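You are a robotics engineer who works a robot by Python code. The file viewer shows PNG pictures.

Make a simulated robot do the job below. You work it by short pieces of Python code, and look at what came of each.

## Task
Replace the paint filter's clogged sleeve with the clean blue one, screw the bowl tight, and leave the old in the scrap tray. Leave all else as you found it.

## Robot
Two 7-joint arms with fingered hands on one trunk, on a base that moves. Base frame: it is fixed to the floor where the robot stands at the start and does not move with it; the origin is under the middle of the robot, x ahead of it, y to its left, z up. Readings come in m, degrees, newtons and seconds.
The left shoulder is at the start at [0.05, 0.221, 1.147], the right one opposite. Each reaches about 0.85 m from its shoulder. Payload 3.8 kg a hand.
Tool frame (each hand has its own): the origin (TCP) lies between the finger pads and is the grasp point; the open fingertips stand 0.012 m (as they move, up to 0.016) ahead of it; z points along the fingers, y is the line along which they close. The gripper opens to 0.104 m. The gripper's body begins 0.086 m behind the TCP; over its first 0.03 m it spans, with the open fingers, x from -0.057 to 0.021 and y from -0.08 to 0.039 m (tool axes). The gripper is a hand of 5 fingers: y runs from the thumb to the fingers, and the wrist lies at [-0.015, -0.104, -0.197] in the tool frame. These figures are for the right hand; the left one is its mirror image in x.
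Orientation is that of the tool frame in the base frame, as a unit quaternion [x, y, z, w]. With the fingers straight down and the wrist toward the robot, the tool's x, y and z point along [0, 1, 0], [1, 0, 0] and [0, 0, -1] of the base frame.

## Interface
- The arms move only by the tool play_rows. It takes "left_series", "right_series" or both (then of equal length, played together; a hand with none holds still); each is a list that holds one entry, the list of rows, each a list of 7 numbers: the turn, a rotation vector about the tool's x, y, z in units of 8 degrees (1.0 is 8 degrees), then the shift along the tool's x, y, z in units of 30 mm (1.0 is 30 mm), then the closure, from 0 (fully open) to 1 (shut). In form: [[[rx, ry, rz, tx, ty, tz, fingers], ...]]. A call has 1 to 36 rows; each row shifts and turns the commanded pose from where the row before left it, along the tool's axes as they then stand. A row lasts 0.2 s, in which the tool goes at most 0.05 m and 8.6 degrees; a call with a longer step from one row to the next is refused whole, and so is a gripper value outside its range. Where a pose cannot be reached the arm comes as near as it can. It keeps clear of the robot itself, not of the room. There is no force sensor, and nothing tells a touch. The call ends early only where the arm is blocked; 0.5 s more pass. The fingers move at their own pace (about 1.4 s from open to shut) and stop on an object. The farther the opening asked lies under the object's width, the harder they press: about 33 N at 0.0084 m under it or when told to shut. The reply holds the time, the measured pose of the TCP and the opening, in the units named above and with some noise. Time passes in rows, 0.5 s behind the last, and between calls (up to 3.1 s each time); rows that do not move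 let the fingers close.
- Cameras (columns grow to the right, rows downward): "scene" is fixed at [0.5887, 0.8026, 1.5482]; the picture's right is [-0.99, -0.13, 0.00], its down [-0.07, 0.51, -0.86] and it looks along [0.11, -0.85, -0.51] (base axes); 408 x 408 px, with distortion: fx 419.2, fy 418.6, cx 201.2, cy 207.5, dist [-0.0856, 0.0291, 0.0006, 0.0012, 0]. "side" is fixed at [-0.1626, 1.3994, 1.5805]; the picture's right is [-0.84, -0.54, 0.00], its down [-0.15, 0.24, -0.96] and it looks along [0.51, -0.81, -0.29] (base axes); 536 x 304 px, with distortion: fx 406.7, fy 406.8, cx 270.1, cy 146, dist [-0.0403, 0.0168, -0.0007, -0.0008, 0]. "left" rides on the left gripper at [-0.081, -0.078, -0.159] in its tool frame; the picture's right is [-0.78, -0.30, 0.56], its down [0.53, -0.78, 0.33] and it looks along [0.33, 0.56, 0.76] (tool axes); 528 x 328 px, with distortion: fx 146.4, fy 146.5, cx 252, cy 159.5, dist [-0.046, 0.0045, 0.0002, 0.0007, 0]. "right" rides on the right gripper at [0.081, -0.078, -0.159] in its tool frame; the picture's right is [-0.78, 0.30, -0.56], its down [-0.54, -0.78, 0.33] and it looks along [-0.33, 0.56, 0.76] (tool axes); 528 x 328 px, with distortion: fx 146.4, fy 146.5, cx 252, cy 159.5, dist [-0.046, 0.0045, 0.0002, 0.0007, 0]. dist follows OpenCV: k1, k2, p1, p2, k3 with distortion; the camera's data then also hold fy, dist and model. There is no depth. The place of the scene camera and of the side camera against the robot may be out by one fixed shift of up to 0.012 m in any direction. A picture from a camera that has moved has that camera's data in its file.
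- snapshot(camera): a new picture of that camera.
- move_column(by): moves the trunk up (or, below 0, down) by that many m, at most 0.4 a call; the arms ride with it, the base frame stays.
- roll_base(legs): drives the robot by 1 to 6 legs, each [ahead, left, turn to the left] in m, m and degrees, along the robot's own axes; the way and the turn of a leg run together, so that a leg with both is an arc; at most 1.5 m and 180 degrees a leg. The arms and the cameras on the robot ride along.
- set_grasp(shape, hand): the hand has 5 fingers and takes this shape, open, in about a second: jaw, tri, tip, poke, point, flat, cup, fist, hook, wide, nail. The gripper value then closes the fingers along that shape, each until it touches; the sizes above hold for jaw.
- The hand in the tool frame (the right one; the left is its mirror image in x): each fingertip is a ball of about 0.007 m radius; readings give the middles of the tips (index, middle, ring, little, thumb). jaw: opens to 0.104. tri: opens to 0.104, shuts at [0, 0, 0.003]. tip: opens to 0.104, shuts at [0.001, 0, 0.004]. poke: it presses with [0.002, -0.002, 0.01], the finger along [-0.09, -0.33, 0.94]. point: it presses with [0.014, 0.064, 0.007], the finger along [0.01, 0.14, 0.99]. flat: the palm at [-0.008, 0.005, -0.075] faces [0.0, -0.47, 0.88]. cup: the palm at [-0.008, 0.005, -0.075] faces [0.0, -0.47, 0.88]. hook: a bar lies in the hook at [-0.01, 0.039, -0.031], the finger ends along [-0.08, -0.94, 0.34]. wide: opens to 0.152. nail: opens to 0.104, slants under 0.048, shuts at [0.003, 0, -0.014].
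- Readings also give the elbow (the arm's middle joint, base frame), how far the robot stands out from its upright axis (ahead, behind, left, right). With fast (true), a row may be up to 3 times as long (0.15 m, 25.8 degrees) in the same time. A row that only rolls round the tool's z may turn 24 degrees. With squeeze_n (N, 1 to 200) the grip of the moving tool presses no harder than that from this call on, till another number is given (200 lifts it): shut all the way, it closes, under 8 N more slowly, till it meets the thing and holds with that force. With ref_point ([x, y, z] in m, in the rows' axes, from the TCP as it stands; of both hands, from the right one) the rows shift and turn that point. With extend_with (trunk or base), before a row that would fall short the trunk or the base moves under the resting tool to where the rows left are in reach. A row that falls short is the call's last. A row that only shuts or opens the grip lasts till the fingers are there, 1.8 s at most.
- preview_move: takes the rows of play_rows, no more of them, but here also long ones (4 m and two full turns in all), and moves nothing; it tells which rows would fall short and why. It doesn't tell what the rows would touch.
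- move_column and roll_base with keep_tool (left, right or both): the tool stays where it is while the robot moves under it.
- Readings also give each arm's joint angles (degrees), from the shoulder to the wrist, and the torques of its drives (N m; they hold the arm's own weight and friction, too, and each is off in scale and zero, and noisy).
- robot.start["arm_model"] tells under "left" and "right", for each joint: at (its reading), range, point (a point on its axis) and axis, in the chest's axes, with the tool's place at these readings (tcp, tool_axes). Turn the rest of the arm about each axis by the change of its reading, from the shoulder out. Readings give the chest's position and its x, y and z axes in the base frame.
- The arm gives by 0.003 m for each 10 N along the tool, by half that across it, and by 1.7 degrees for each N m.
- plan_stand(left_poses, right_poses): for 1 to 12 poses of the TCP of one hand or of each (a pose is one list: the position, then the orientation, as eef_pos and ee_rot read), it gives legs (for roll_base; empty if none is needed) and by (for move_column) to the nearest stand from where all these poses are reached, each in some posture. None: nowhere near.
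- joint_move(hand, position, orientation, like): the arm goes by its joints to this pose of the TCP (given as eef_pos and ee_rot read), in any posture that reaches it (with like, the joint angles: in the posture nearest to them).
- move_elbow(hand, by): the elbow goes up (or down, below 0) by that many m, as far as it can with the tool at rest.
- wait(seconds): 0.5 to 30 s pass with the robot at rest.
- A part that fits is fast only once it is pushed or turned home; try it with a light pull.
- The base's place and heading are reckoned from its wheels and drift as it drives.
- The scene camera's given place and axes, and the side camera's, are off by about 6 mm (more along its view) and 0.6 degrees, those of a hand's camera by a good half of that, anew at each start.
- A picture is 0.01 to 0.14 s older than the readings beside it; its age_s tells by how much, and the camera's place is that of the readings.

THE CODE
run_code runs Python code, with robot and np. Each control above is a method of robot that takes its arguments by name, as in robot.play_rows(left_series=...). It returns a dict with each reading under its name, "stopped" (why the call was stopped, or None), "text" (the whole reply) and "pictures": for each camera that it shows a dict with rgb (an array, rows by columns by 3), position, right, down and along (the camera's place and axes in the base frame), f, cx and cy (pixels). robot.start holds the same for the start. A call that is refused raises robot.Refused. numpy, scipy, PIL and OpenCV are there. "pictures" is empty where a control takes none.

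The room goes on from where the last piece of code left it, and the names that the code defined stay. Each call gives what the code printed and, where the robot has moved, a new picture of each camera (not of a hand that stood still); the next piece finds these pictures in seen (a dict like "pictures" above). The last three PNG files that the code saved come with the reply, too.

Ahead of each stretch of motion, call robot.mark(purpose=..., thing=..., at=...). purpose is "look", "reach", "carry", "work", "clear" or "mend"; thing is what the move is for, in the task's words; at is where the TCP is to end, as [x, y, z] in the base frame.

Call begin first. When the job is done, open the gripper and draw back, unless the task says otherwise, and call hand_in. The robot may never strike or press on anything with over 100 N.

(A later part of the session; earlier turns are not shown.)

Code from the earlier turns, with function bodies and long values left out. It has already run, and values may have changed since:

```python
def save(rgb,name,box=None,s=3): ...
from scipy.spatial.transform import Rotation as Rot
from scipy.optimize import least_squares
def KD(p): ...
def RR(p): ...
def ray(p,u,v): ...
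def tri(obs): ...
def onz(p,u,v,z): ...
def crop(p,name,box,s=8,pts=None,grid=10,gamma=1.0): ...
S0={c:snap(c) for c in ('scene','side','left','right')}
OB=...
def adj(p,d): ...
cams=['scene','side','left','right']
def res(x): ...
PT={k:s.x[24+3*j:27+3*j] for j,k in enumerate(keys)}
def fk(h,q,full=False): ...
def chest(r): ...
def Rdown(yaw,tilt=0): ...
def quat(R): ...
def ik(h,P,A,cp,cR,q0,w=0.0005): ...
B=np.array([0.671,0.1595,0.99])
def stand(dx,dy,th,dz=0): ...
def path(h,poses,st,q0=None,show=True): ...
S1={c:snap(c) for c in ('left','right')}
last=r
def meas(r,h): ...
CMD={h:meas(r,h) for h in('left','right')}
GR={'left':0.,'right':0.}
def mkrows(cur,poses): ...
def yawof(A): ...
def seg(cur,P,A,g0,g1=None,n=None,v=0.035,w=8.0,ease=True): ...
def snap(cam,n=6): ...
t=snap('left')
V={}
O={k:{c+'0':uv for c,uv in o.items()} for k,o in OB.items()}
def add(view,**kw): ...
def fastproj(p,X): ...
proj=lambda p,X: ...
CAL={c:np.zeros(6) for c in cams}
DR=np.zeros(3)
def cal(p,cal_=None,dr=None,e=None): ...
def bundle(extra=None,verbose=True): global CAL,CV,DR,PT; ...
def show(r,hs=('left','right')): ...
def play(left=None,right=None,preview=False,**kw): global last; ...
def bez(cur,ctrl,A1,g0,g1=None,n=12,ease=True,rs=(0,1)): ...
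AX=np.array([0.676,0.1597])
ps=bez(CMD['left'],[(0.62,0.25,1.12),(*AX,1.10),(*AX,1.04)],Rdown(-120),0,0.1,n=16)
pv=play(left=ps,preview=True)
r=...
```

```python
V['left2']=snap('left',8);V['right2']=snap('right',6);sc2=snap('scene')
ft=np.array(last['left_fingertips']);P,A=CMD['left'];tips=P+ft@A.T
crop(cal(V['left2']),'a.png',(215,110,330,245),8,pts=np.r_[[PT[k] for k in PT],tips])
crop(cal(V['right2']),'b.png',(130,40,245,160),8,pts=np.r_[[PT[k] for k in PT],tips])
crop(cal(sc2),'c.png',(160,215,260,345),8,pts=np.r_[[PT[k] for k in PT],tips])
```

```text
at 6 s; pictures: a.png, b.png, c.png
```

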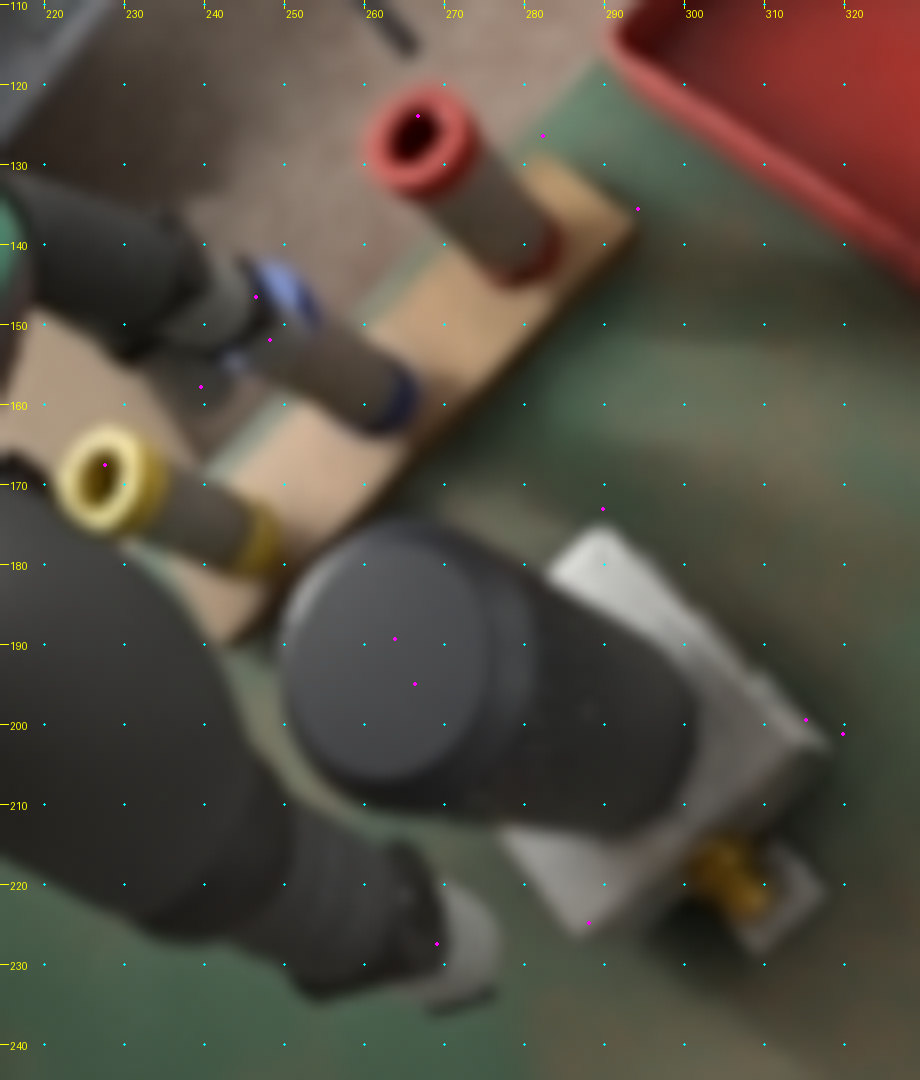

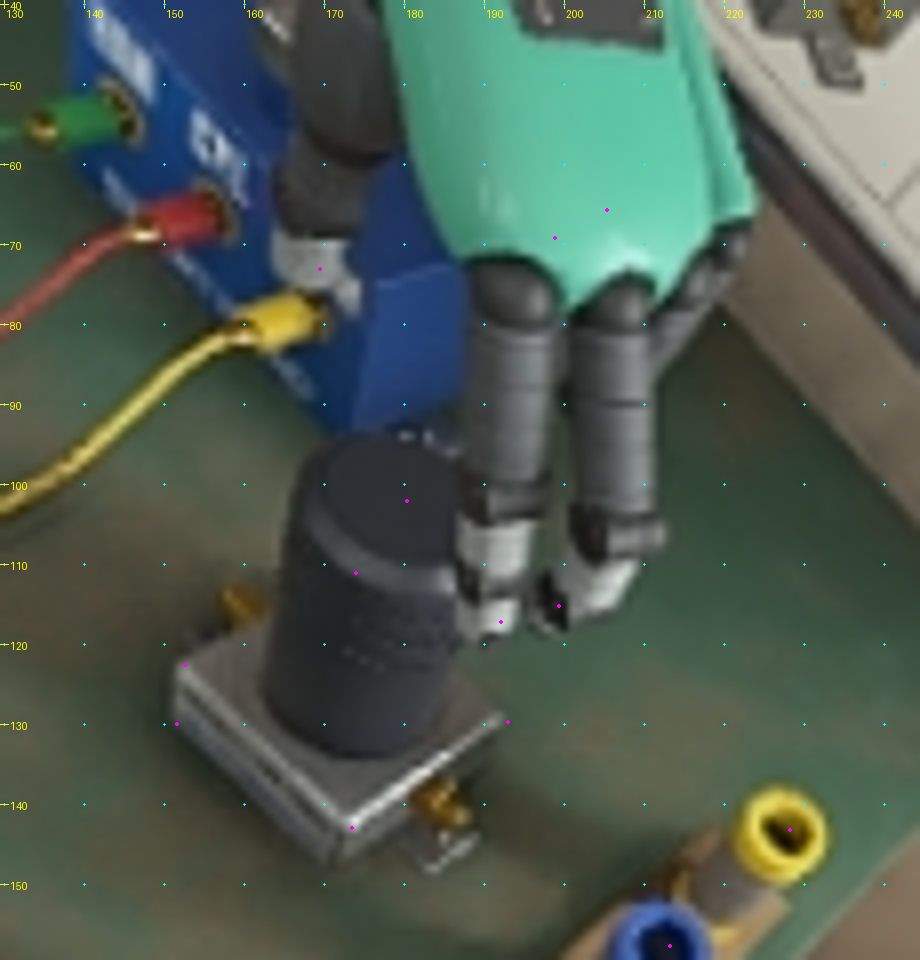

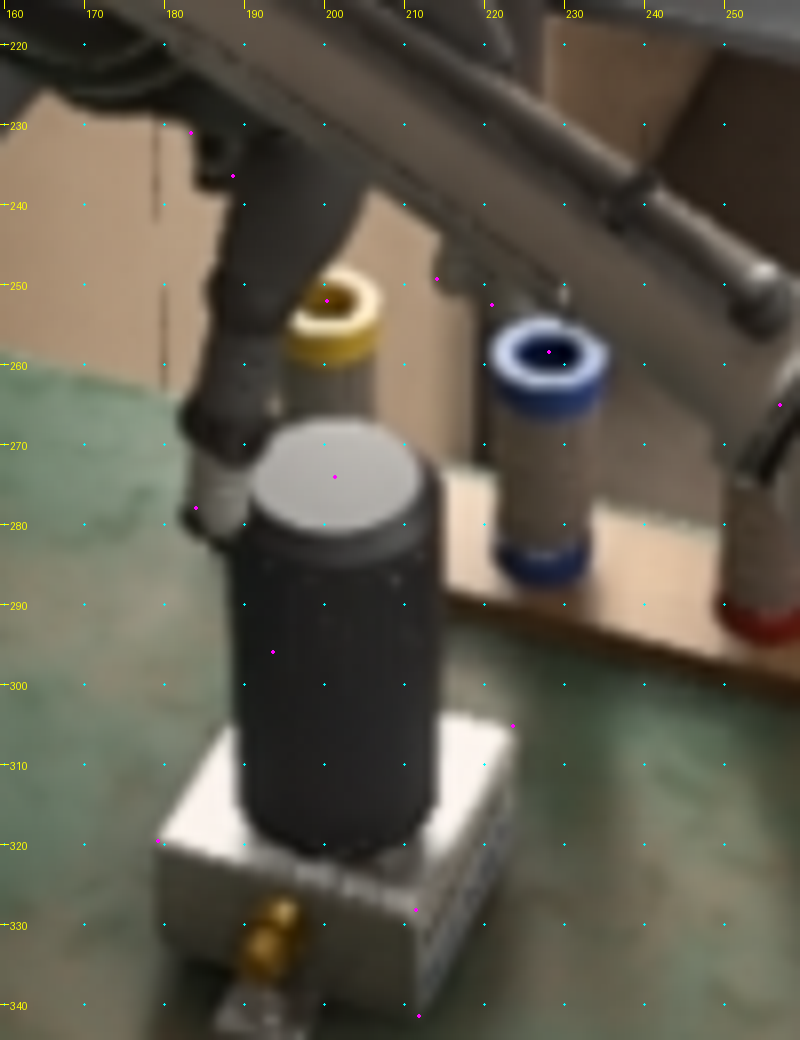

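```python
add('left2',bowl=(263.0,192.0),yel=(226.9,169.3),red=(266.2,126.2),hFL=(315.5,202.8),hFR=(289.7,175.0),hBL=(286.7,226.6),plankFL=(293.5,137.5),plankFR=(281.7,128.6))
add('right2',bowl=(179.3,102.3),yel=(227.3,143.6),blue=(212.4,158.1),hFL=(151.5,122.8),hFR=(172.7,143.2),hBR=(192.2,129.3))
KN=[('scene0',tips[4],(186.3,277.7),1.2),('scene0',tips[1],(216.7,248),1.5),('right2',tips[0],(190.3,116.3),1.2),('right2',tips[1],(199,115),1.5),('right2',tips[4],(169,73.5),1.5),('left2',tips[4],(270.5,227.5),1.5),('left2',tips[0],(249,152),1.5)]
def ex(c,C,X): return np.concatenate([(proj(C[v],P)[0]-uv)/s for v,P,uv,s in KN])
bundle(ex)
print((PT['hFL']+PT['hBR'])/2,(PT['hFR']+PT['hBL'])/2)
print(ex(None,CV,None).round(1))
def circ(c,r,n=36): 
    a=np.linspace(0,2*np.pi,n,endpoint=False);return np.array(c)+r*np.c_[np.cos(a),np.sin(a),0*a]
b=PT['bowl']
pts=np.r_[circ(b,0.022),circ(b-[0,0,.005],0.027),circ([b[0],b[1],0.91],0.027)]
crop(CV['left2'],'a.png',(240,165,325,235),10,pts=pts)
crop(CV['right1'],'b.png',(145,85,200,150),12,pts=pts)
crop(CV['scene0'],'c.png',(175,260,230,345),10,pts=pts)
```

```text
cost 27.31023216036045 drift [ 0.0015  0.0014 -0.0015]
scene [-0.0036  0.0046 -0.0002  0.0058 -0.006   0.0004]
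side [-0.0052 -0.0015 -0.0017  0.0026 -0.0037  0.0003]
left [-0.0009  0.0012  0.0008 -0.0034  0.0025 -0.0027]
right [ 0.0026 -0.0004  0.0026  0.0005  0.0051  0.0031]
bowl [0.68   0.1592 1.0088] [0.0011 0.0011 0.0019] {}
yel [0.7027 0.009  0.9514] [0.0014 0.0018 0.0022] {}
blue [0.6355 0.0262 0.9516] [0.0011 0.0016 0.0022] {}
red [0.5685 0.0431 0.9518] [0.001  0.0015 0.0021] {}
hFL [0.6541 0.2025 0.9039] [0.0011 0.001  0.0026] {'scene0': (np.float64(-0.0), np.float64(1.1)), 'side0': (np.float64(-0.5), np.float64(1.2))}
hFR [0.6354 0.1313 0.9037] [0.0011 0.0012 0.0025] {}
hFLb [0.6527 0.2025 0.8663] [0.0013 0.0013 0.0028] {}
hBL [0.7242 0.1835 0.9014] [0.0015 0.0017 0.0032] {}
tcorner [0.3907 0.0423 0.8587] [0.0015 0.0021 0.0036] {}
plankFL [0.5469 0.0734 0.8743] [0.001  0.0015 0.0027] {}
plankFR [0.5349 0.0265 0.8742] [0.0012 0.0018 0.0029] {}
hBR [0.7066 0.1133 0.9029] [0.0059 0.0021 0.0081] {}
[0.68034762 0.15793978 0.9033967 ] [0.67978814 0.15738177 0.90252484]
[-0.3 -0.1 -0.5  0.7 -0.1  1.  -0.9  0.4 -1.  -0.2 -0.7  0.9 -0.4  0.2]
at 6 s; pictures: a.png, b.png, c.png
```

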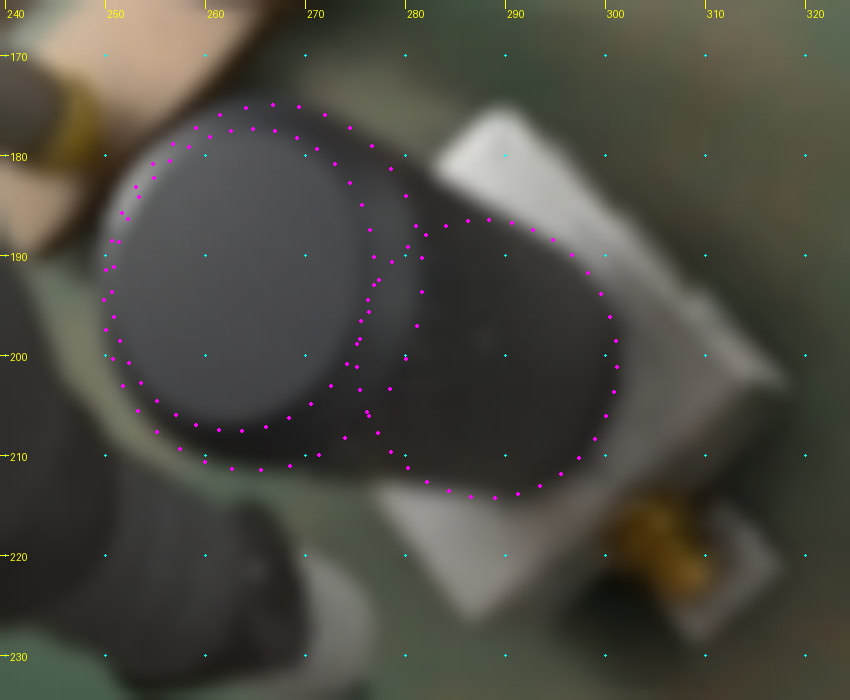

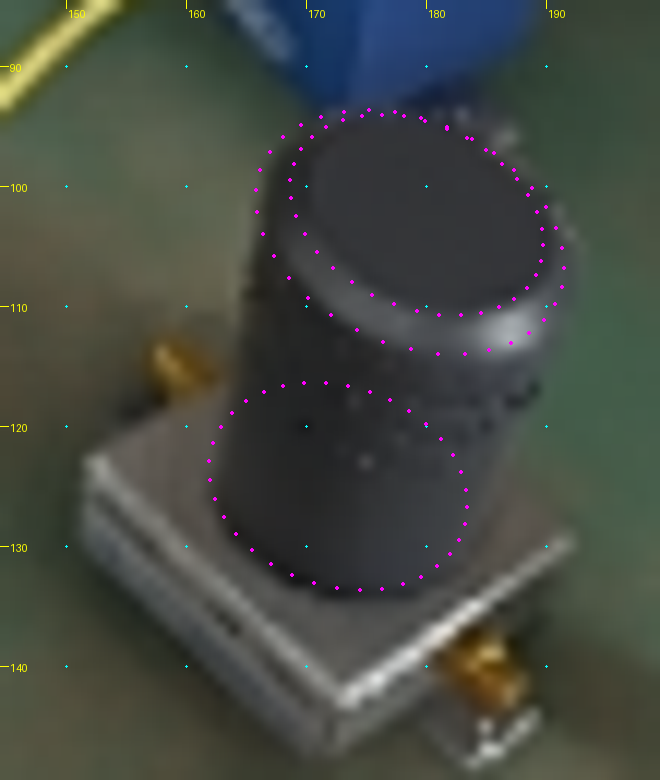

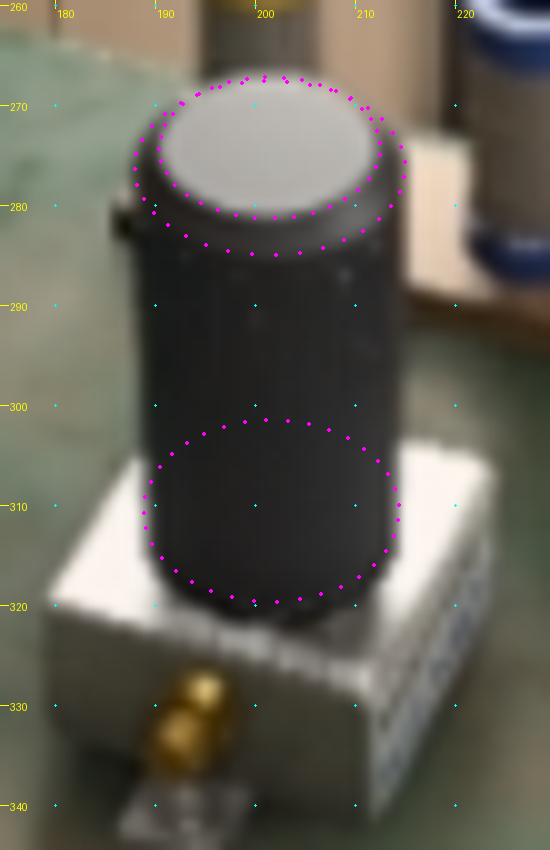

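```python
AX=np.array([0.6800,0.1589]);ZG=0.984
robot.mark(purpose='reach',thing="paint filter's bowl",at=[*AX,ZG])
ps=bez(CMD['left'],[(*AX,1.02),(*AX,ZG)],Rdown(-120),0.1,0.25,n=4)
ps+=[(ps[-1][0],ps[-1][1],1.0)]
r=play(left=ps);print(r['left_fingertips'])
V['left3']=snap('left',6)
crop(cal(V['left3']),'a.png',(215,110,330,245),8,pts=pts)
```

```text
t 9.3 stopped None
left [0.6802 0.1597 0.9839] yaw -119.7 dP mm [ 0.2  0.8 -0.1] dR [0.1 0.1 0.3] w 0.0481
   q [88.9, 13.0, -56.6, 44.3, 98.7, -104.4, -85.0] tau [19.88, -1.23, 4.7, 2.54, 0.75, 0.25, 0.07] elb [0.4449, 0.3547, 1.1163]
["left joints allow a turn about the tool's z of: [10.0, -230.0]"]
[[-0.0093, 0.0317, 0.0037], [0.0084, 0.0336, 0.0039], [0.0249, -0.0062, -0.0566], [0.036, -0.0082, -0.0636], [0.0005, -0.0293, 0.0032]]
at 9 s; pictures: scene, left, side, a.png
```

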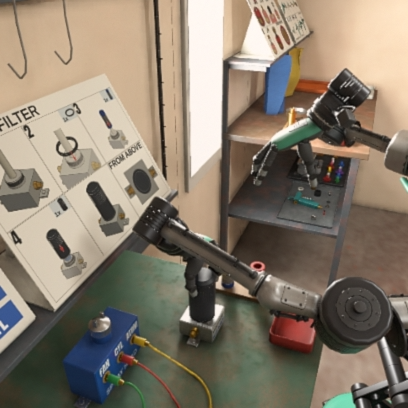

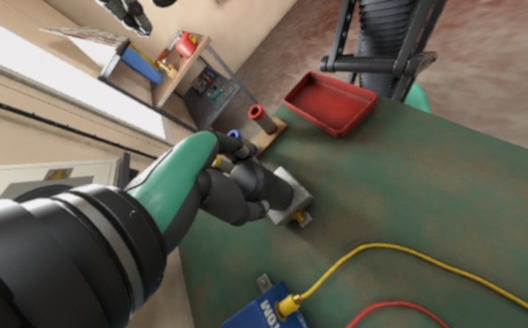

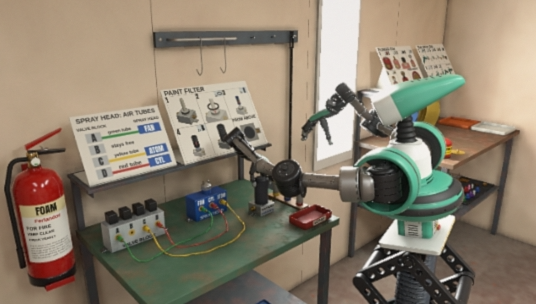

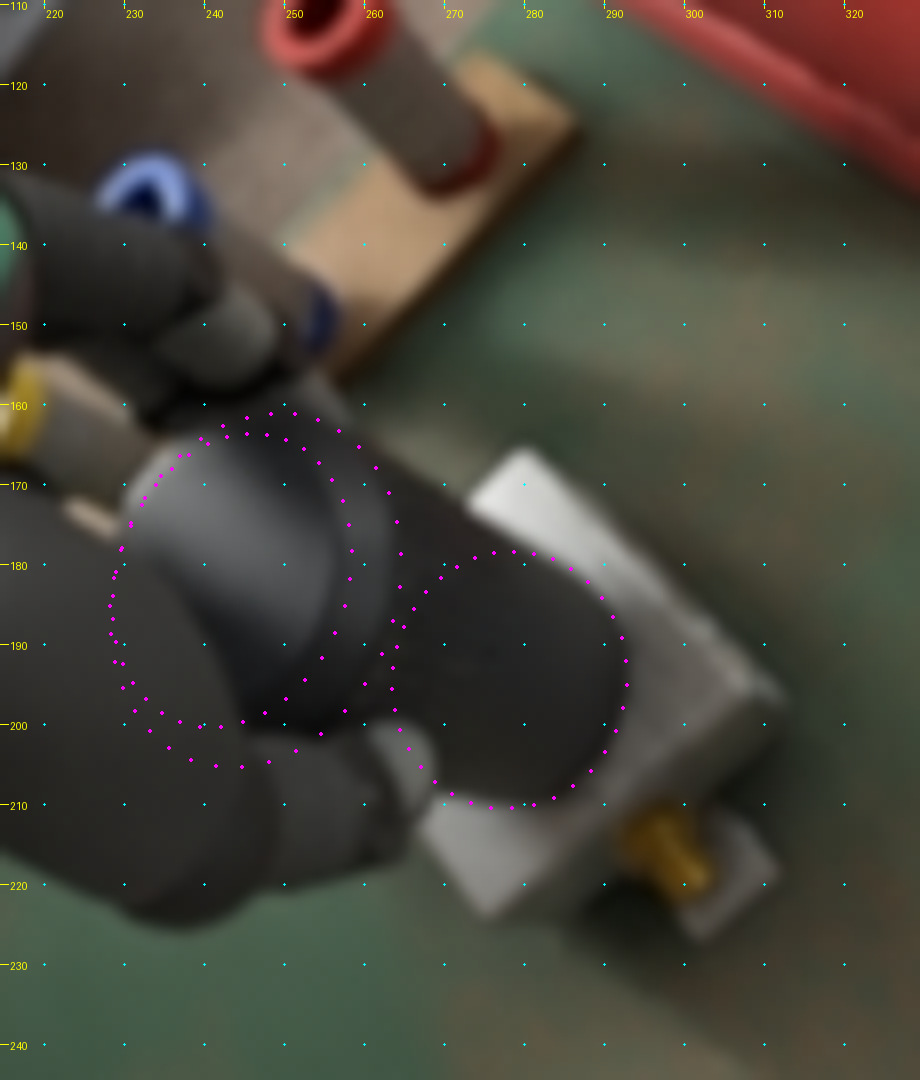

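```python
def turn(h,steps,g=1.0):
    P,A=CMD[h];out=[]
    for s in steps:
        A=Rot.from_euler('z',s,degrees=True).as_matrix()@A;out.append((P.copy(),A,g))
    return out
robot.mark(purpose='work',thing="paint filter's bowl (unscrew)",at=[*AX,ZG])
r=play(left=turn('left',[4,7,9,10]));print(r['left_fingertips'])
V['left4']=snap('left',6);t=snap('right',6)
crop(cal(V['left4']),'a.png',(215,110,330,245),8,pts=pts,gamma=0.6)
crop(cal(t),'b.png',(145,70,215,150),10,gamma=0.6)
```

```text
t 10.7 stopped None
left [0.6799 0.158  0.9843] yaw -90.1 dP mm [-0.1 -0.9  0.3] dR [-0.   0.2 -0.1] w 0.0412
   q [82.1, 25.9, -55.3, 69.0, 95.3, -87.0, -51.3] tau [17.63, 1.13, 6.32, 1.66, 0.23, 0.28, 0.07] elb [0.4202, 0.4176, 1.0872]
["left joints allow a turn about the tool's z of: [50.0, -200.0]"]
[[-0.0093, 0.0317, 0.0037], [0.0096, 0.0328, 0.0038], [0.0253, -0.0049, -0.0644], [0.0374, -0.0052, -0.0698], [-0.0031, -0.0289, 0.0029]]
at 11 s; pictures: scene, left, side, a.png, b.png
```

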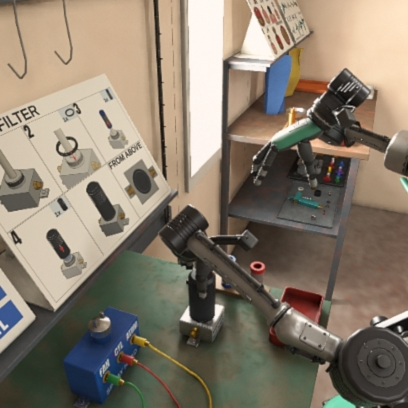

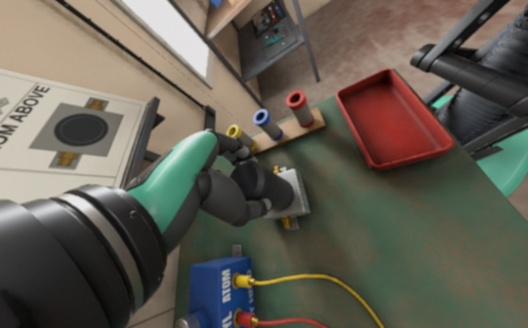

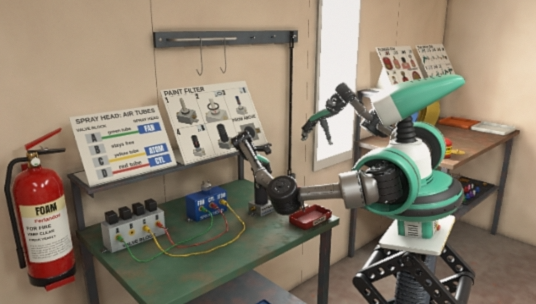

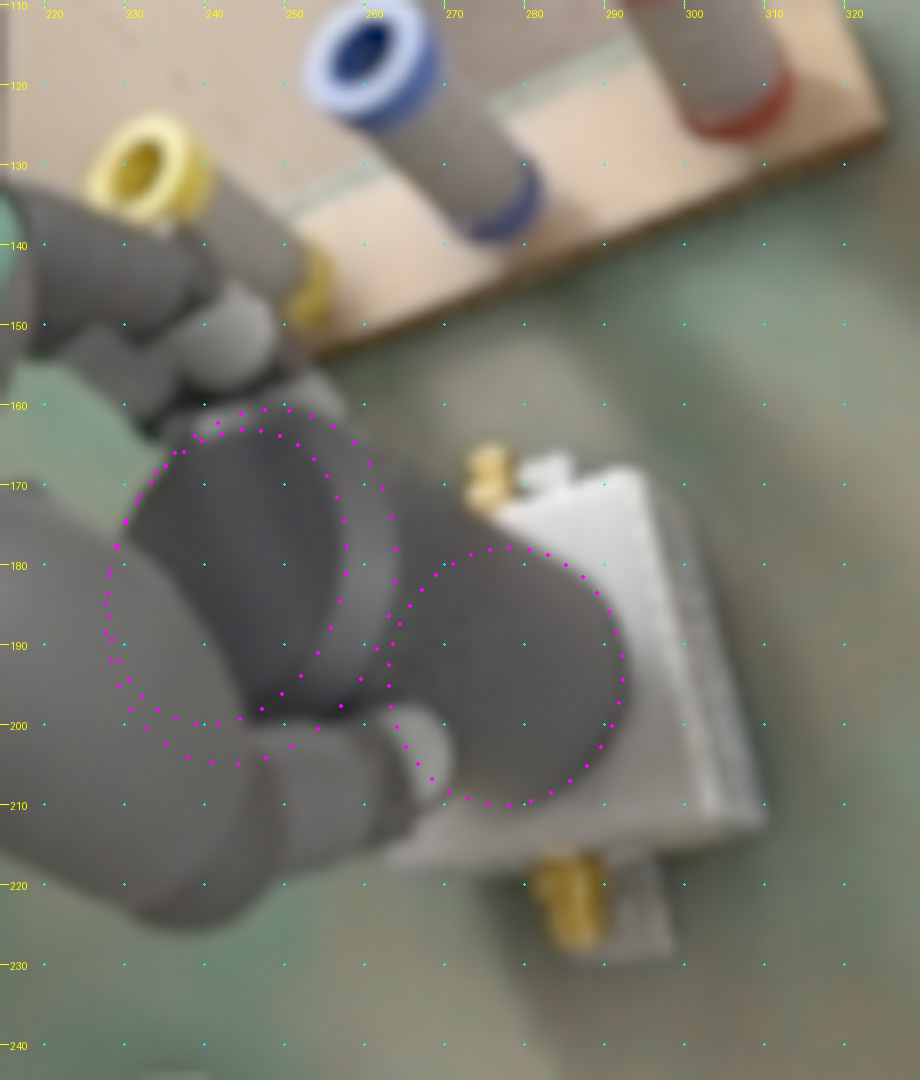

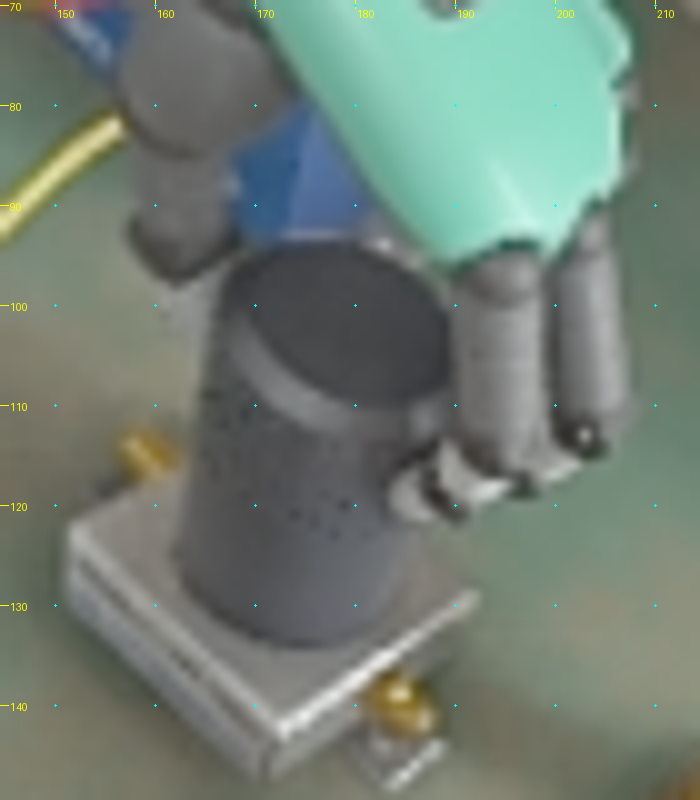

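```python
P,A=CMD['left']
ps=[(P+[0,0,0.001],Rdown(-82),1.0)]+[(P+[0,0,0.001],Rdown(y),1.0) for y in(-65,-45,-25,-5,13,25)]
r=play(left=ps);print(r['left_fingertips'])
V['left5']=snap('left',6);t=snap('scene',6)
crop(cal(V['left5']),'a.png',(215,110,330,245),8,pts=pts,gamma=0.6)
crop(cal(t),'b.png',(175,260,230,345),10,pts=pts,gamma=0.6)
```

```text
t 12.6 stopped None
left [0.6799 0.1535 0.9845] yaw 24.7 dP mm [-0.1 -5.4 -0.5] dR [-0.5 -0.1 -0.3] w 0.0407
   q [83.6, 23.6, -66.8, 94.9, 39.2, -104.6, 80.4] tau [16.96, 3.79, 6.27, -0.76, -1.45, -1.86, -0.2] elb [0.4218, 0.4031, 1.087]
["left joints allow a turn about the tool's z of: [160.0, -90.0]"]
[[-0.01, 0.0312, 0.0033], [0.0082, 0.0334, 0.0041], [0.0254, -0.005, -0.0665], [0.037, -0.0054, -0.0709], [-0.0031, -0.0289, 0.0029]]
at 13 s; pictures: scene, left, side, a.png, b.png
```

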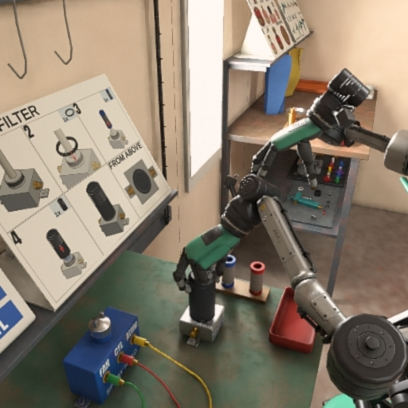

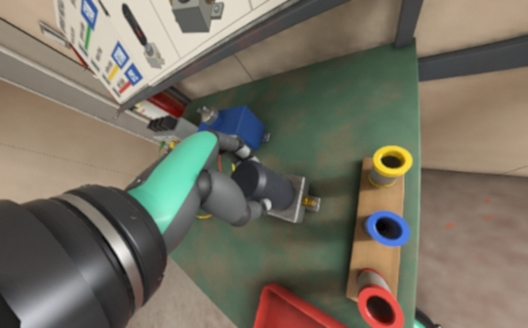

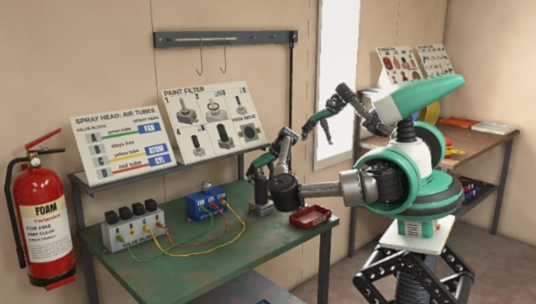

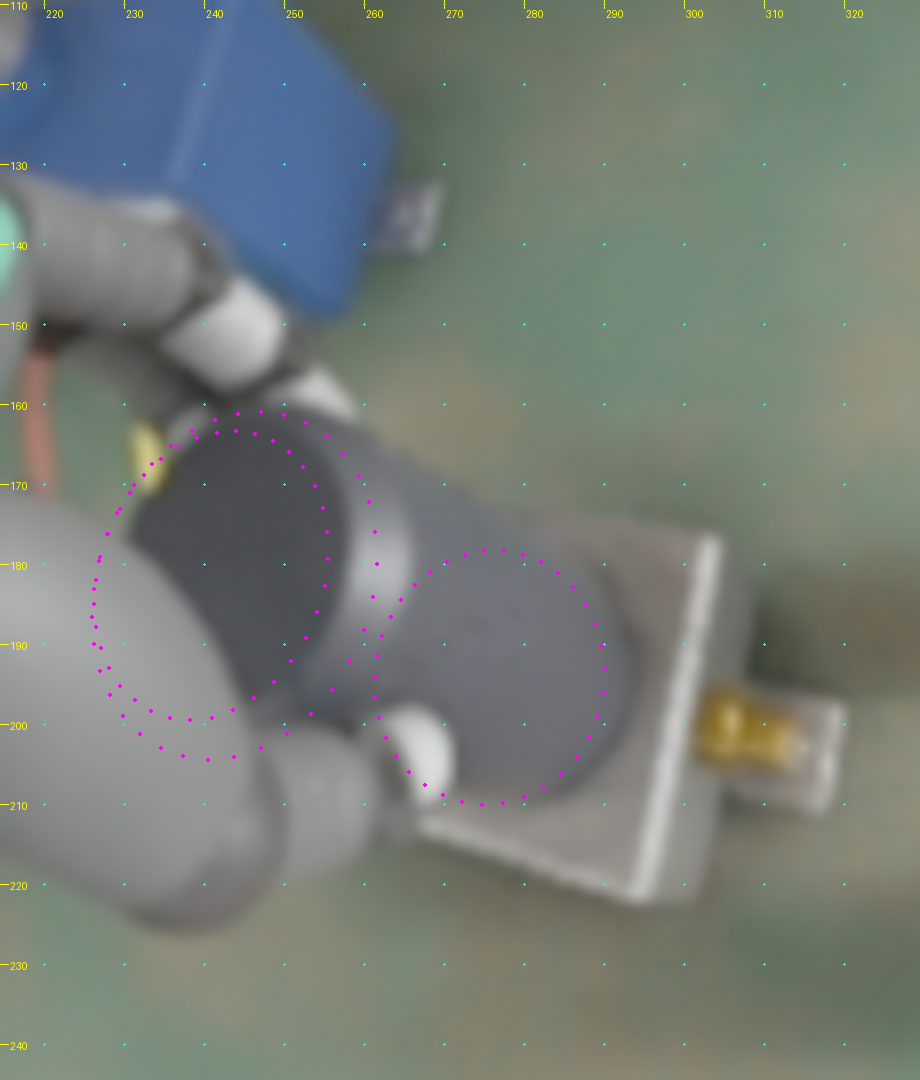

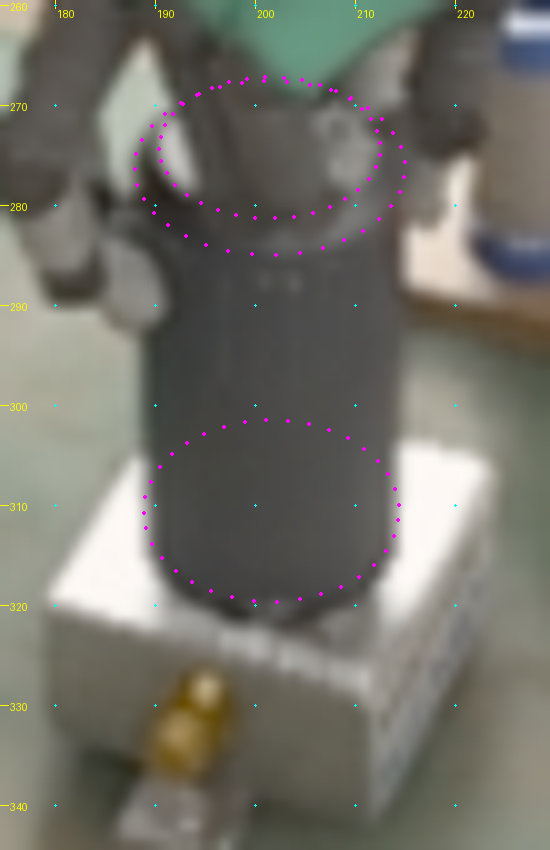

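```python
xs=np.array([robot.snapshot(camera='left')['pictures']['left']['position'] for i in range(8)]);print(xs.mean(0),xs.std(0))
MNT={}
for h in('left','right'):
    P,A=meas(robot.start,h);p=robot.start['pictures'][h]
    print(h,A.T@(p['position']-P));print((A.T@RR(p).T).round(4))
    P,A=meas(last,h);p=last['pictures'].get(h)
    if p is not None: print(h,A.T@(p['position']-P));print((A.T@RR(p).T).round(4))
crop(V['left5'],'a.png',(330,130,430,328),5)
crop(V['left4'],'b.png',(215,80,335,235),7)
crop(V['left3'],'c.png',(215,90,335,235),7)
```

```text
[0.6413 0.0489 1.1449] [0. 0. 0.]
left [-0.0816239  -0.0786761  -0.15829615]
[[-0.7754  0.5351  0.3352]
 [-0.2974 -0.7778  0.5538]
 [ 0.5571  0.3297  0.7622]]
right [ 0.08128798 -0.07931497 -0.1597    ]
[[-0.7758 -0.5351 -0.3344]
 [ 0.2969 -0.7771  0.5549]
 [-0.5568  0.3312  0.7618]]
at 13 s; pictures: a.png, b.png, c.png
```

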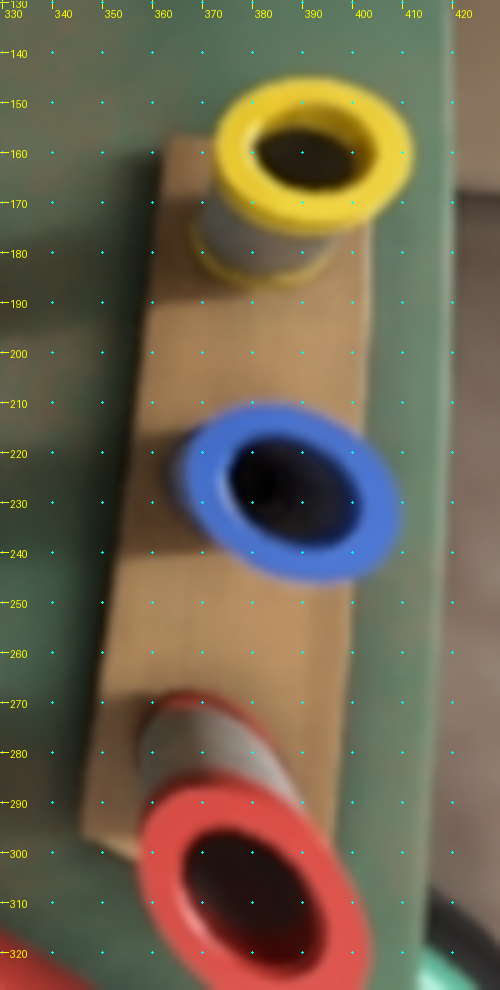

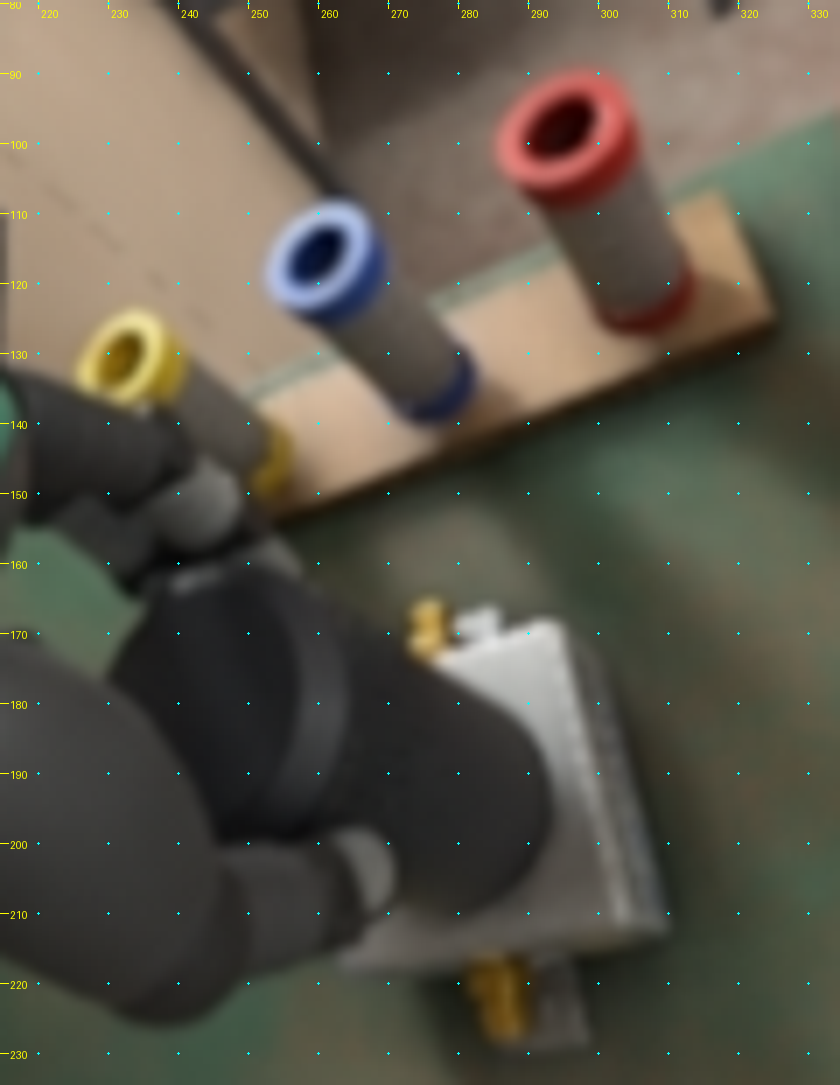

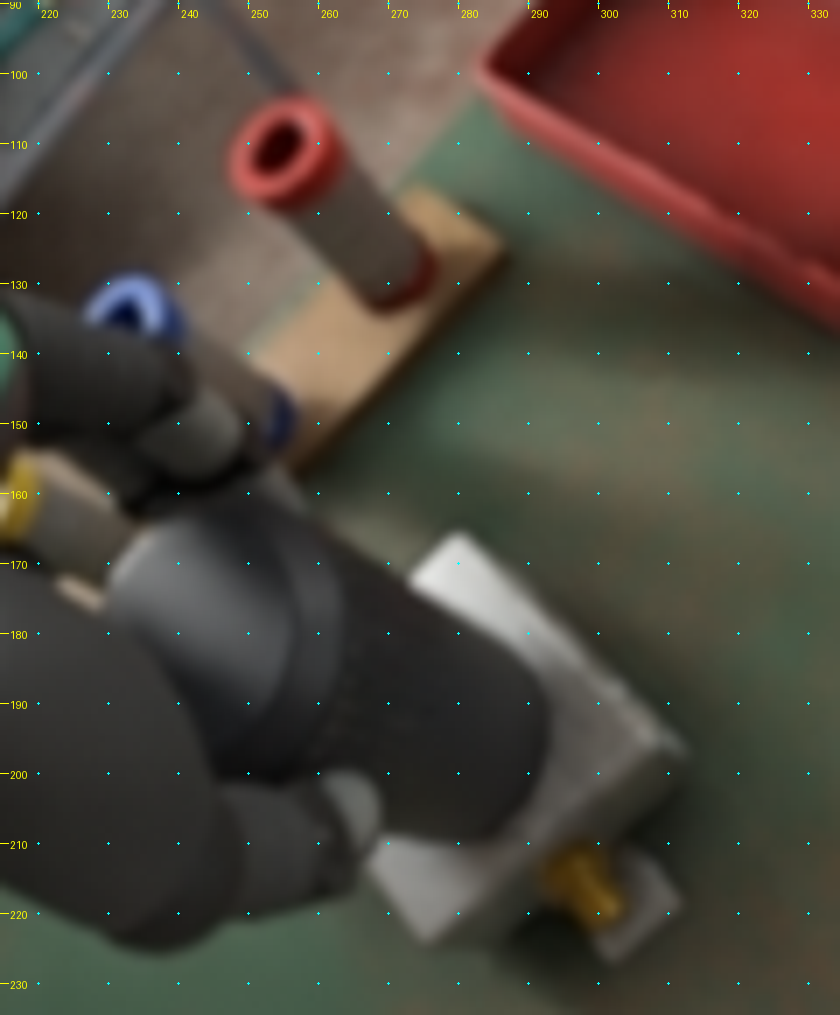

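```python
add('left3',red=(254.3,110.6),hFL=(308.3,197.0),hFR=(280.0,165.4),hBL=(275.5,224.0),plankFL=(286.3,124.2),plankFR=(274.2,115.7))
add('left4',red=(294.4,97.6),blue=(259.7,115.8),yel=(231.8,130.8),hFL=(304.2,212.0),hFR=(293.5,168.0),hBL=(262.5,218.5),plankFL=(325,124),plankFR=(317,106.6))
add('left5',blue=(388.2,227.4),yel=(392.2,159.0),red=(380.2,309.5),hFR=(295.3,222.3),hBR=(304.3,176.5),hFL=(267,212.6),plankFL=(346,296.5))
bundle(ex)
print((PT['hFL']+PT['hBR'])/2,(PT['hFR']+PT['hBL'])/2)
MR=np.array([[-0.7756,0.5351,0.3348],[-0.2971,-0.7775,0.5544],[0.557,0.3305,0.762]]);u,_,vt=np.linalg.svd(MR);MR=u@vt
MNT={'left':[np.array([-0.081,-0.0783,-0.159]),MR],'right':[np.array([0.081,-0.0783,-0.159]),np.diag([-1,1,1])@MR@np.diag([-1,1,1])]}
def tcp(p):
    t,M=MNT[p['cam']];C=RR(p).T;u,_,vt=np.linalg.svd(C);A=u@vt@M.T;return p['position']-A@t,A
for v in('left0','left1','left2','left3','left4','left5','right0','right1','right2'):
    P,A=tcp(V[v]);print(v,P.round(4),round(yawof(A),2),A[:,2].round(4),'bowl in tool',(A.T@(PT['bowl']-P)).round(4))
```

```text
cost 62.25030982072009 drift [ 0.0006  0.0007 -0.0016]
scene [-0.0045  0.0043 -0.002   0.0057 -0.0058  0.0004]
side [-0.0054 -0.0011 -0.0037  0.0023 -0.0033  0.0014]
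left [-0.0017  0.0018  0.0013 -0.0017  0.0037 -0.0022]
right [ 0.0037  0.0002  0.002  -0.0018  0.0071  0.0027]
bowl [0.681  0.1576 1.0071] [0.0007 0.0007 0.0016] {}
yel [0.704  0.006  0.9491] [0.0007 0.0008 0.0017] {}
blue [0.6365 0.0233 0.9491] [0.0005 0.0007 0.0016] {}
red [0.569  0.0407 0.9495] [0.0006 0.0007 0.0016] {}
hFL [0.6552 0.2011 0.9   ] [0.0007 0.0006 0.0021] {'scene0': (np.float64(-0.2), np.float64(1.6)), 'side0': (np.float64(-0.6), np.float64(1.6)), 'left5': (np.float64(-10.0), np.float64(-4.0))}
hFR [0.636  0.1294 0.9012] [0.0005 0.0006 0.0018] {}
hFLb [0.6536 0.201  0.8638] [0.001  0.0011 0.0023] {}
hBL [0.7254 0.1822 0.9003] [0.001  0.0011 0.0027] {'left3': (np.float64(0.2), np.float64(1.2))}
tcorner [0.3897 0.0401 0.8556] [0.0013 0.0016 0.0032] {}
plankFL [0.5463 0.072  0.8733] [0.0007 0.0008 0.0019] {'left1': (np.float64(1.0), np.float64(-0.3))}
plankFR [0.5346 0.0241 0.8719] [0.0008 0.0012 0.0022] {}
hBR [0.7082 0.1113 0.8999] [0.0017 0.0011 0.0037] {}
[0.68169131 0.15617501 0.89997141] [0.68069121 0.1557921  0.90079134]
left0 [0.4494 0.3902 1.1573] 0.01 [ 0.0007 -0.001  -1.    ] bowl in tool [-0.2325  0.2315  0.1506]
left1 [0.5531 0.4841 1.1559] 0.15 [ 0.0004 -0.0013 -1.    ] bowl in tool [-0.3267  0.127   0.1493]
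left2 [0.6745 0.1594 1.0391] -119.74 [-0.0041  0.0007 -1.    ] bowl in tool [ 0.0067 -0.0017  0.032 ]
left3 [0.679  0.1597 0.985 ] -119.57 [-0.004   0.0009 -1.    ] bowl in tool [ 0.0027  0.0008 -0.0221]
left4 [0.6786 0.1598 0.9844] -90.01 [-0.0043  0.0023 -1.    ] bowl in tool [ 0.0023  0.0021 -0.0227]
left5 [0.6795 0.1539 0.9852] 24.82 [ 0.0069 -0.0088 -0.9999] bowl in tool [ 0.0025  0.003  -0.0218]
right0 [ 0.4194 -0.0962  1.1434] -0.07 [ 0.0006  0.0004 -1.    ] bowl in tool [0.2541 0.2612 0.1366]
right1 [ 0.5242 -0.0052  1.1433] -0.08 [ 0.     -0.0023 -1.    ] bowl in tool [0.1633 0.1566 0.1359]
right2 [ 0.5232 -0.0049  1.1429] 0.04 [-0.0002  0.0027 -1.    ] bowl in tool [0.162  0.158  0.1362]
at 13 s; pictures: none, as the robot has not moved
```

```python
del O['hFL']['left5']
AX=np.array([0.6811,0.1568]);REF=np.array([0.001,0.0015,0])
def at(z,yaw,g,ax=None):
    A=Rdown(yaw);ax=AX if ax is None else ax
    return (np.array([*ax,z])-A@REF,A,g)
def playref(h,ps,**kw):
    global last
    P,A=CMD[h];rows=mkrows((P+A@REF,A),[(p+a@REF,a,g) for p,a,g in ps])
    rows=[[0. if abs(x)<1e-7 else x for x in row] for row in rows]
    r=robot.play_rows(**{h+'_series':[rows]},ref_point=list(map(float,REF)),**kw);last=r
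    CMD[h]=(ps[-1][0],ps[-1][1]);GR[h]=ps[-1][2];show(r,[h])
    ex_=[l for l in r['text'].split('\n') if not l.startswith(('left_','right_','clock','trunk travel','robot x','stands out','chest'))];print(ex_)
    return r
def where(h,name=None,n=6):
    p=snap(h,n);P,A=tcp(p);Pc,Ac=CMD[h]
    print('cam-tcp',h,P.round(4),'yaw',round(yawof(A),2),'dP mm',((P-Pc)*1000).round(1),'dR',Rot.from_matrix(A@Ac.T).as_rotvec(degrees=True).round(2))
    if name: V[name]=p
    return p
robot.mark(purpose='work',thing="paint filter's bowl (unscrew)",at=[*AX,ZG])
ps=[(*CMD['left'],0.3),at(0.985,18,0.3)]+[at(0.985,y,0.3) for y in(-2,-25,-48,-71,-94,-111,-120)]
r=playref('left',ps)
p=where('left','left6');t6=snap('right',8);s6=snap('scene',8)
b=PT['bowl'];pts=np.r_[circ(b,0.0215),circ(b-[0,0,.005],0.027),circ([b[0],b[1],0.905],0.027)]
crop(cal(p),'a.png',(215,140,330,245),8,pts=pts,gamma=0.6)
crop(cal(s6),'b.png',(175,260,230,345),10,gamma=0.6)
crop(cal(sc2),'c.png',(175,260,230,345),10,gamma=0.6)
```

```text
t 15.9 stopped None
left [0.6799 0.1583 0.9846] yaw -119.9 dP mm [-1.1 -0.3 -0.4] dR [-0.   0.4  0.1] w 0.0749
   q [89.0, 12.6, -56.4, 43.6, 98.7, -104.8, -85.4] tau [20.3, -1.55, 4.14, 3.27, 0.53, 0.27, 0.12] elb [0.4414, 0.3512, 1.1153]
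["left joints allow a turn about the tool's z of: [10.0, -230.0]"]
cam-tcp left [0.6788 0.1584 0.9863] yaw -119.94 dP mm [-2.2 -0.2  1.3] dR [-0.06  0.47  0.06]
at 16 s; pictures: scene, left, side, a.png, b.png, c.png
```

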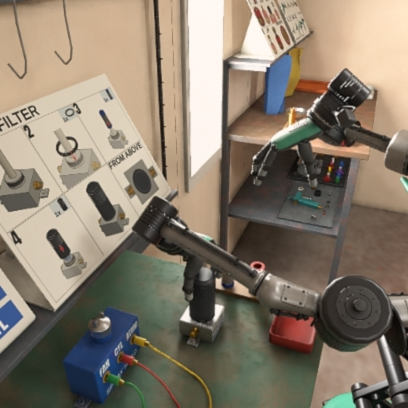

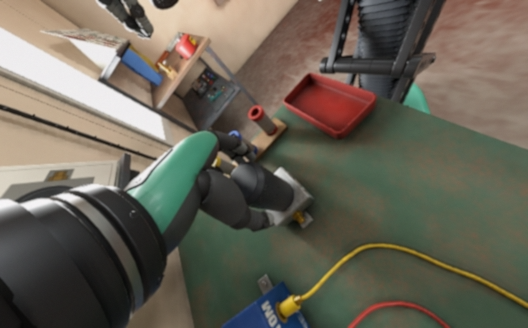

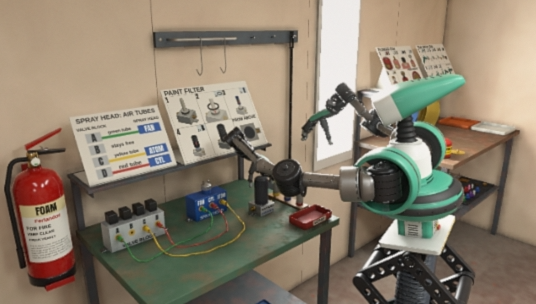

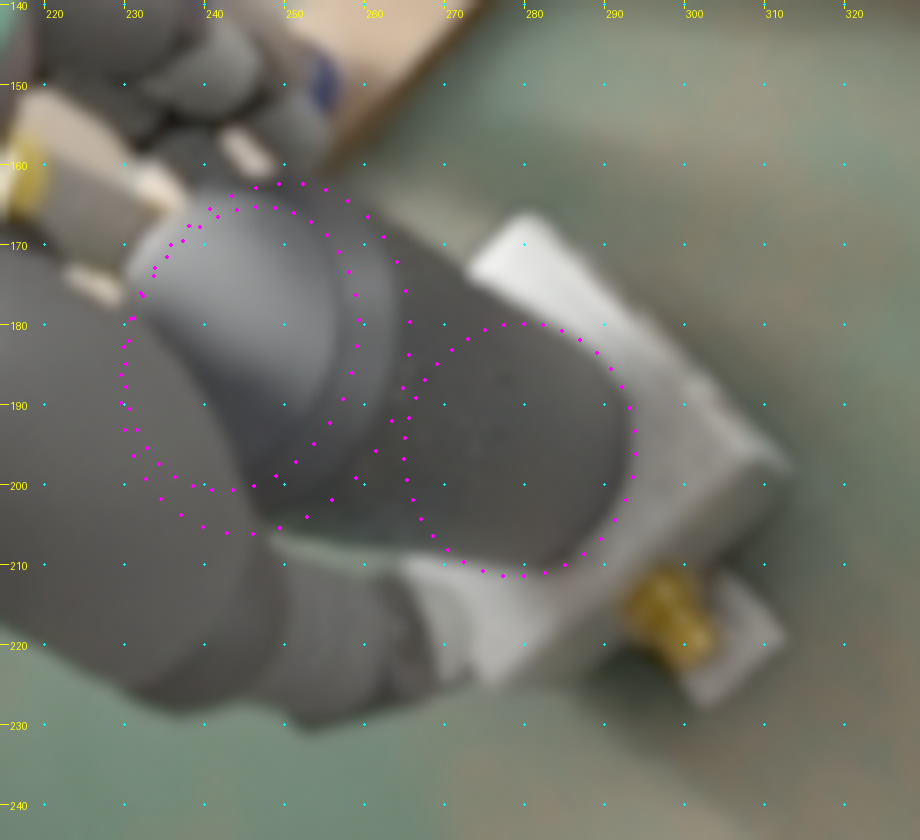

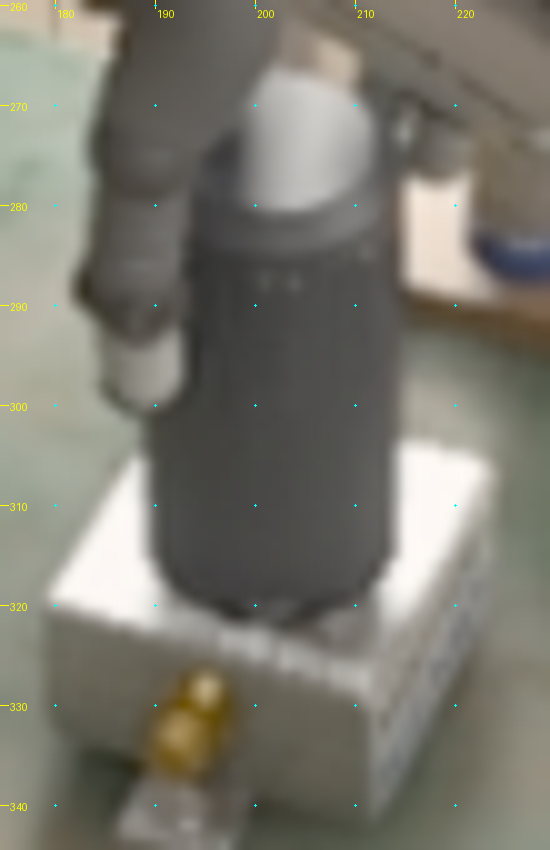

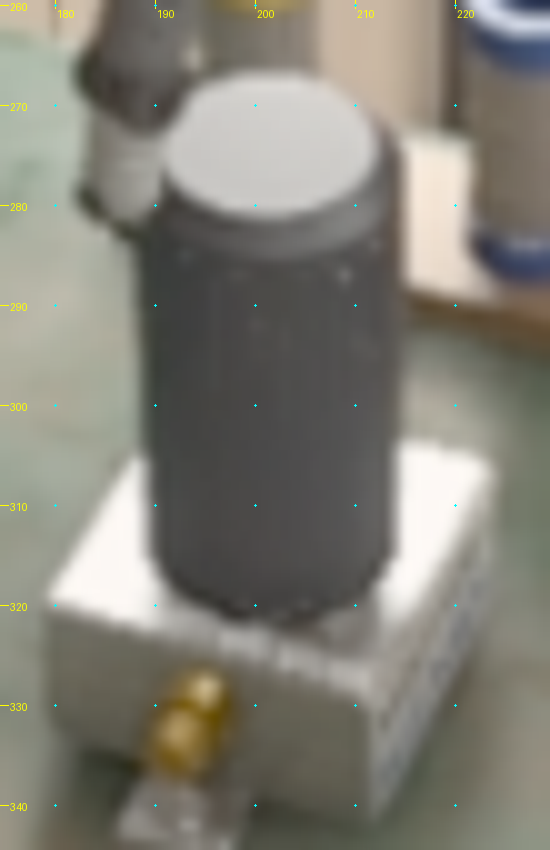

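```python
def edgev(p,cols,v0,v1):
    g=p['rgb'].mean(2)[v0:v1,cols[0]:cols[1]].mean(1);hi,lo=g[0],g[-1]
    return v0+np.sum(np.clip((g-lo)/(hi-lo),0,1))-0.5
for nm,q in(('start',S0['scene']),('sc2',sc2),('s6',s6)): print(nm,edgev(q,(201,205),277,283))
AXc=AX+[0.001,0.0002]
def stroke(z,rise=0.0012,extra=0):
    return [at(z,-120,1.0,AXc),at(z+rise/2,-112,1,AXc)]+[at(z+rise/2,y,1,AXc) for y in(-95,-73,-50,-27,-4,17)]+[at(z+rise+extra,25,1,AXc)]
ps=[(*CMD['left'],1.0)]+stroke(0.985)[1:]
r=playref('left',ps);print(r['left_fingertips'])
p=where('left','left7');s7=snap('scene',8)
crop(cal(p),'a.png',(215,140,330,245),8,pts=pts,gamma=0.6)
crop(cal(s7),'b.png',(175,260,230,345),10,gamma=0.6)
```

```text
start 280.9002976190476
sc2 280.844246031746
s6 280.57109403146393
t 19.6 stopped None
left [0.6807 0.1528 0.9866] yaw 25.4 dP mm [-0.5 -2.7  0.4] dR [-0.2 -0.3  0.4] w 0.0401
   q [85.1, 23.1, -68.3, 93.9, 40.0, -104.5, 81.4] tau [17.63, 2.14, 6.48, -0.51, -1.43, -1.01, -0.06] elb [0.4264, 0.4019, 1.0917]
["left joints allow a turn about the tool's z of: [160.0, -90.0]"]
[[-0.0095, 0.0303, 0.0044], [0.0081, 0.0327, 0.0037], [0.0253, -0.0052, -0.0651], [0.037, -0.0065, -0.0712], [-0.0003, -0.0297, 0.0027]]
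cam-tcp left [0.6812 0.1522 0.9861] yaw 25.39 dP mm [ 0.  -3.2 -0.1] dR [-0.08 -0.36  0.39]
at 20 s; pictures: scene, left, side, a.png, b.png
```

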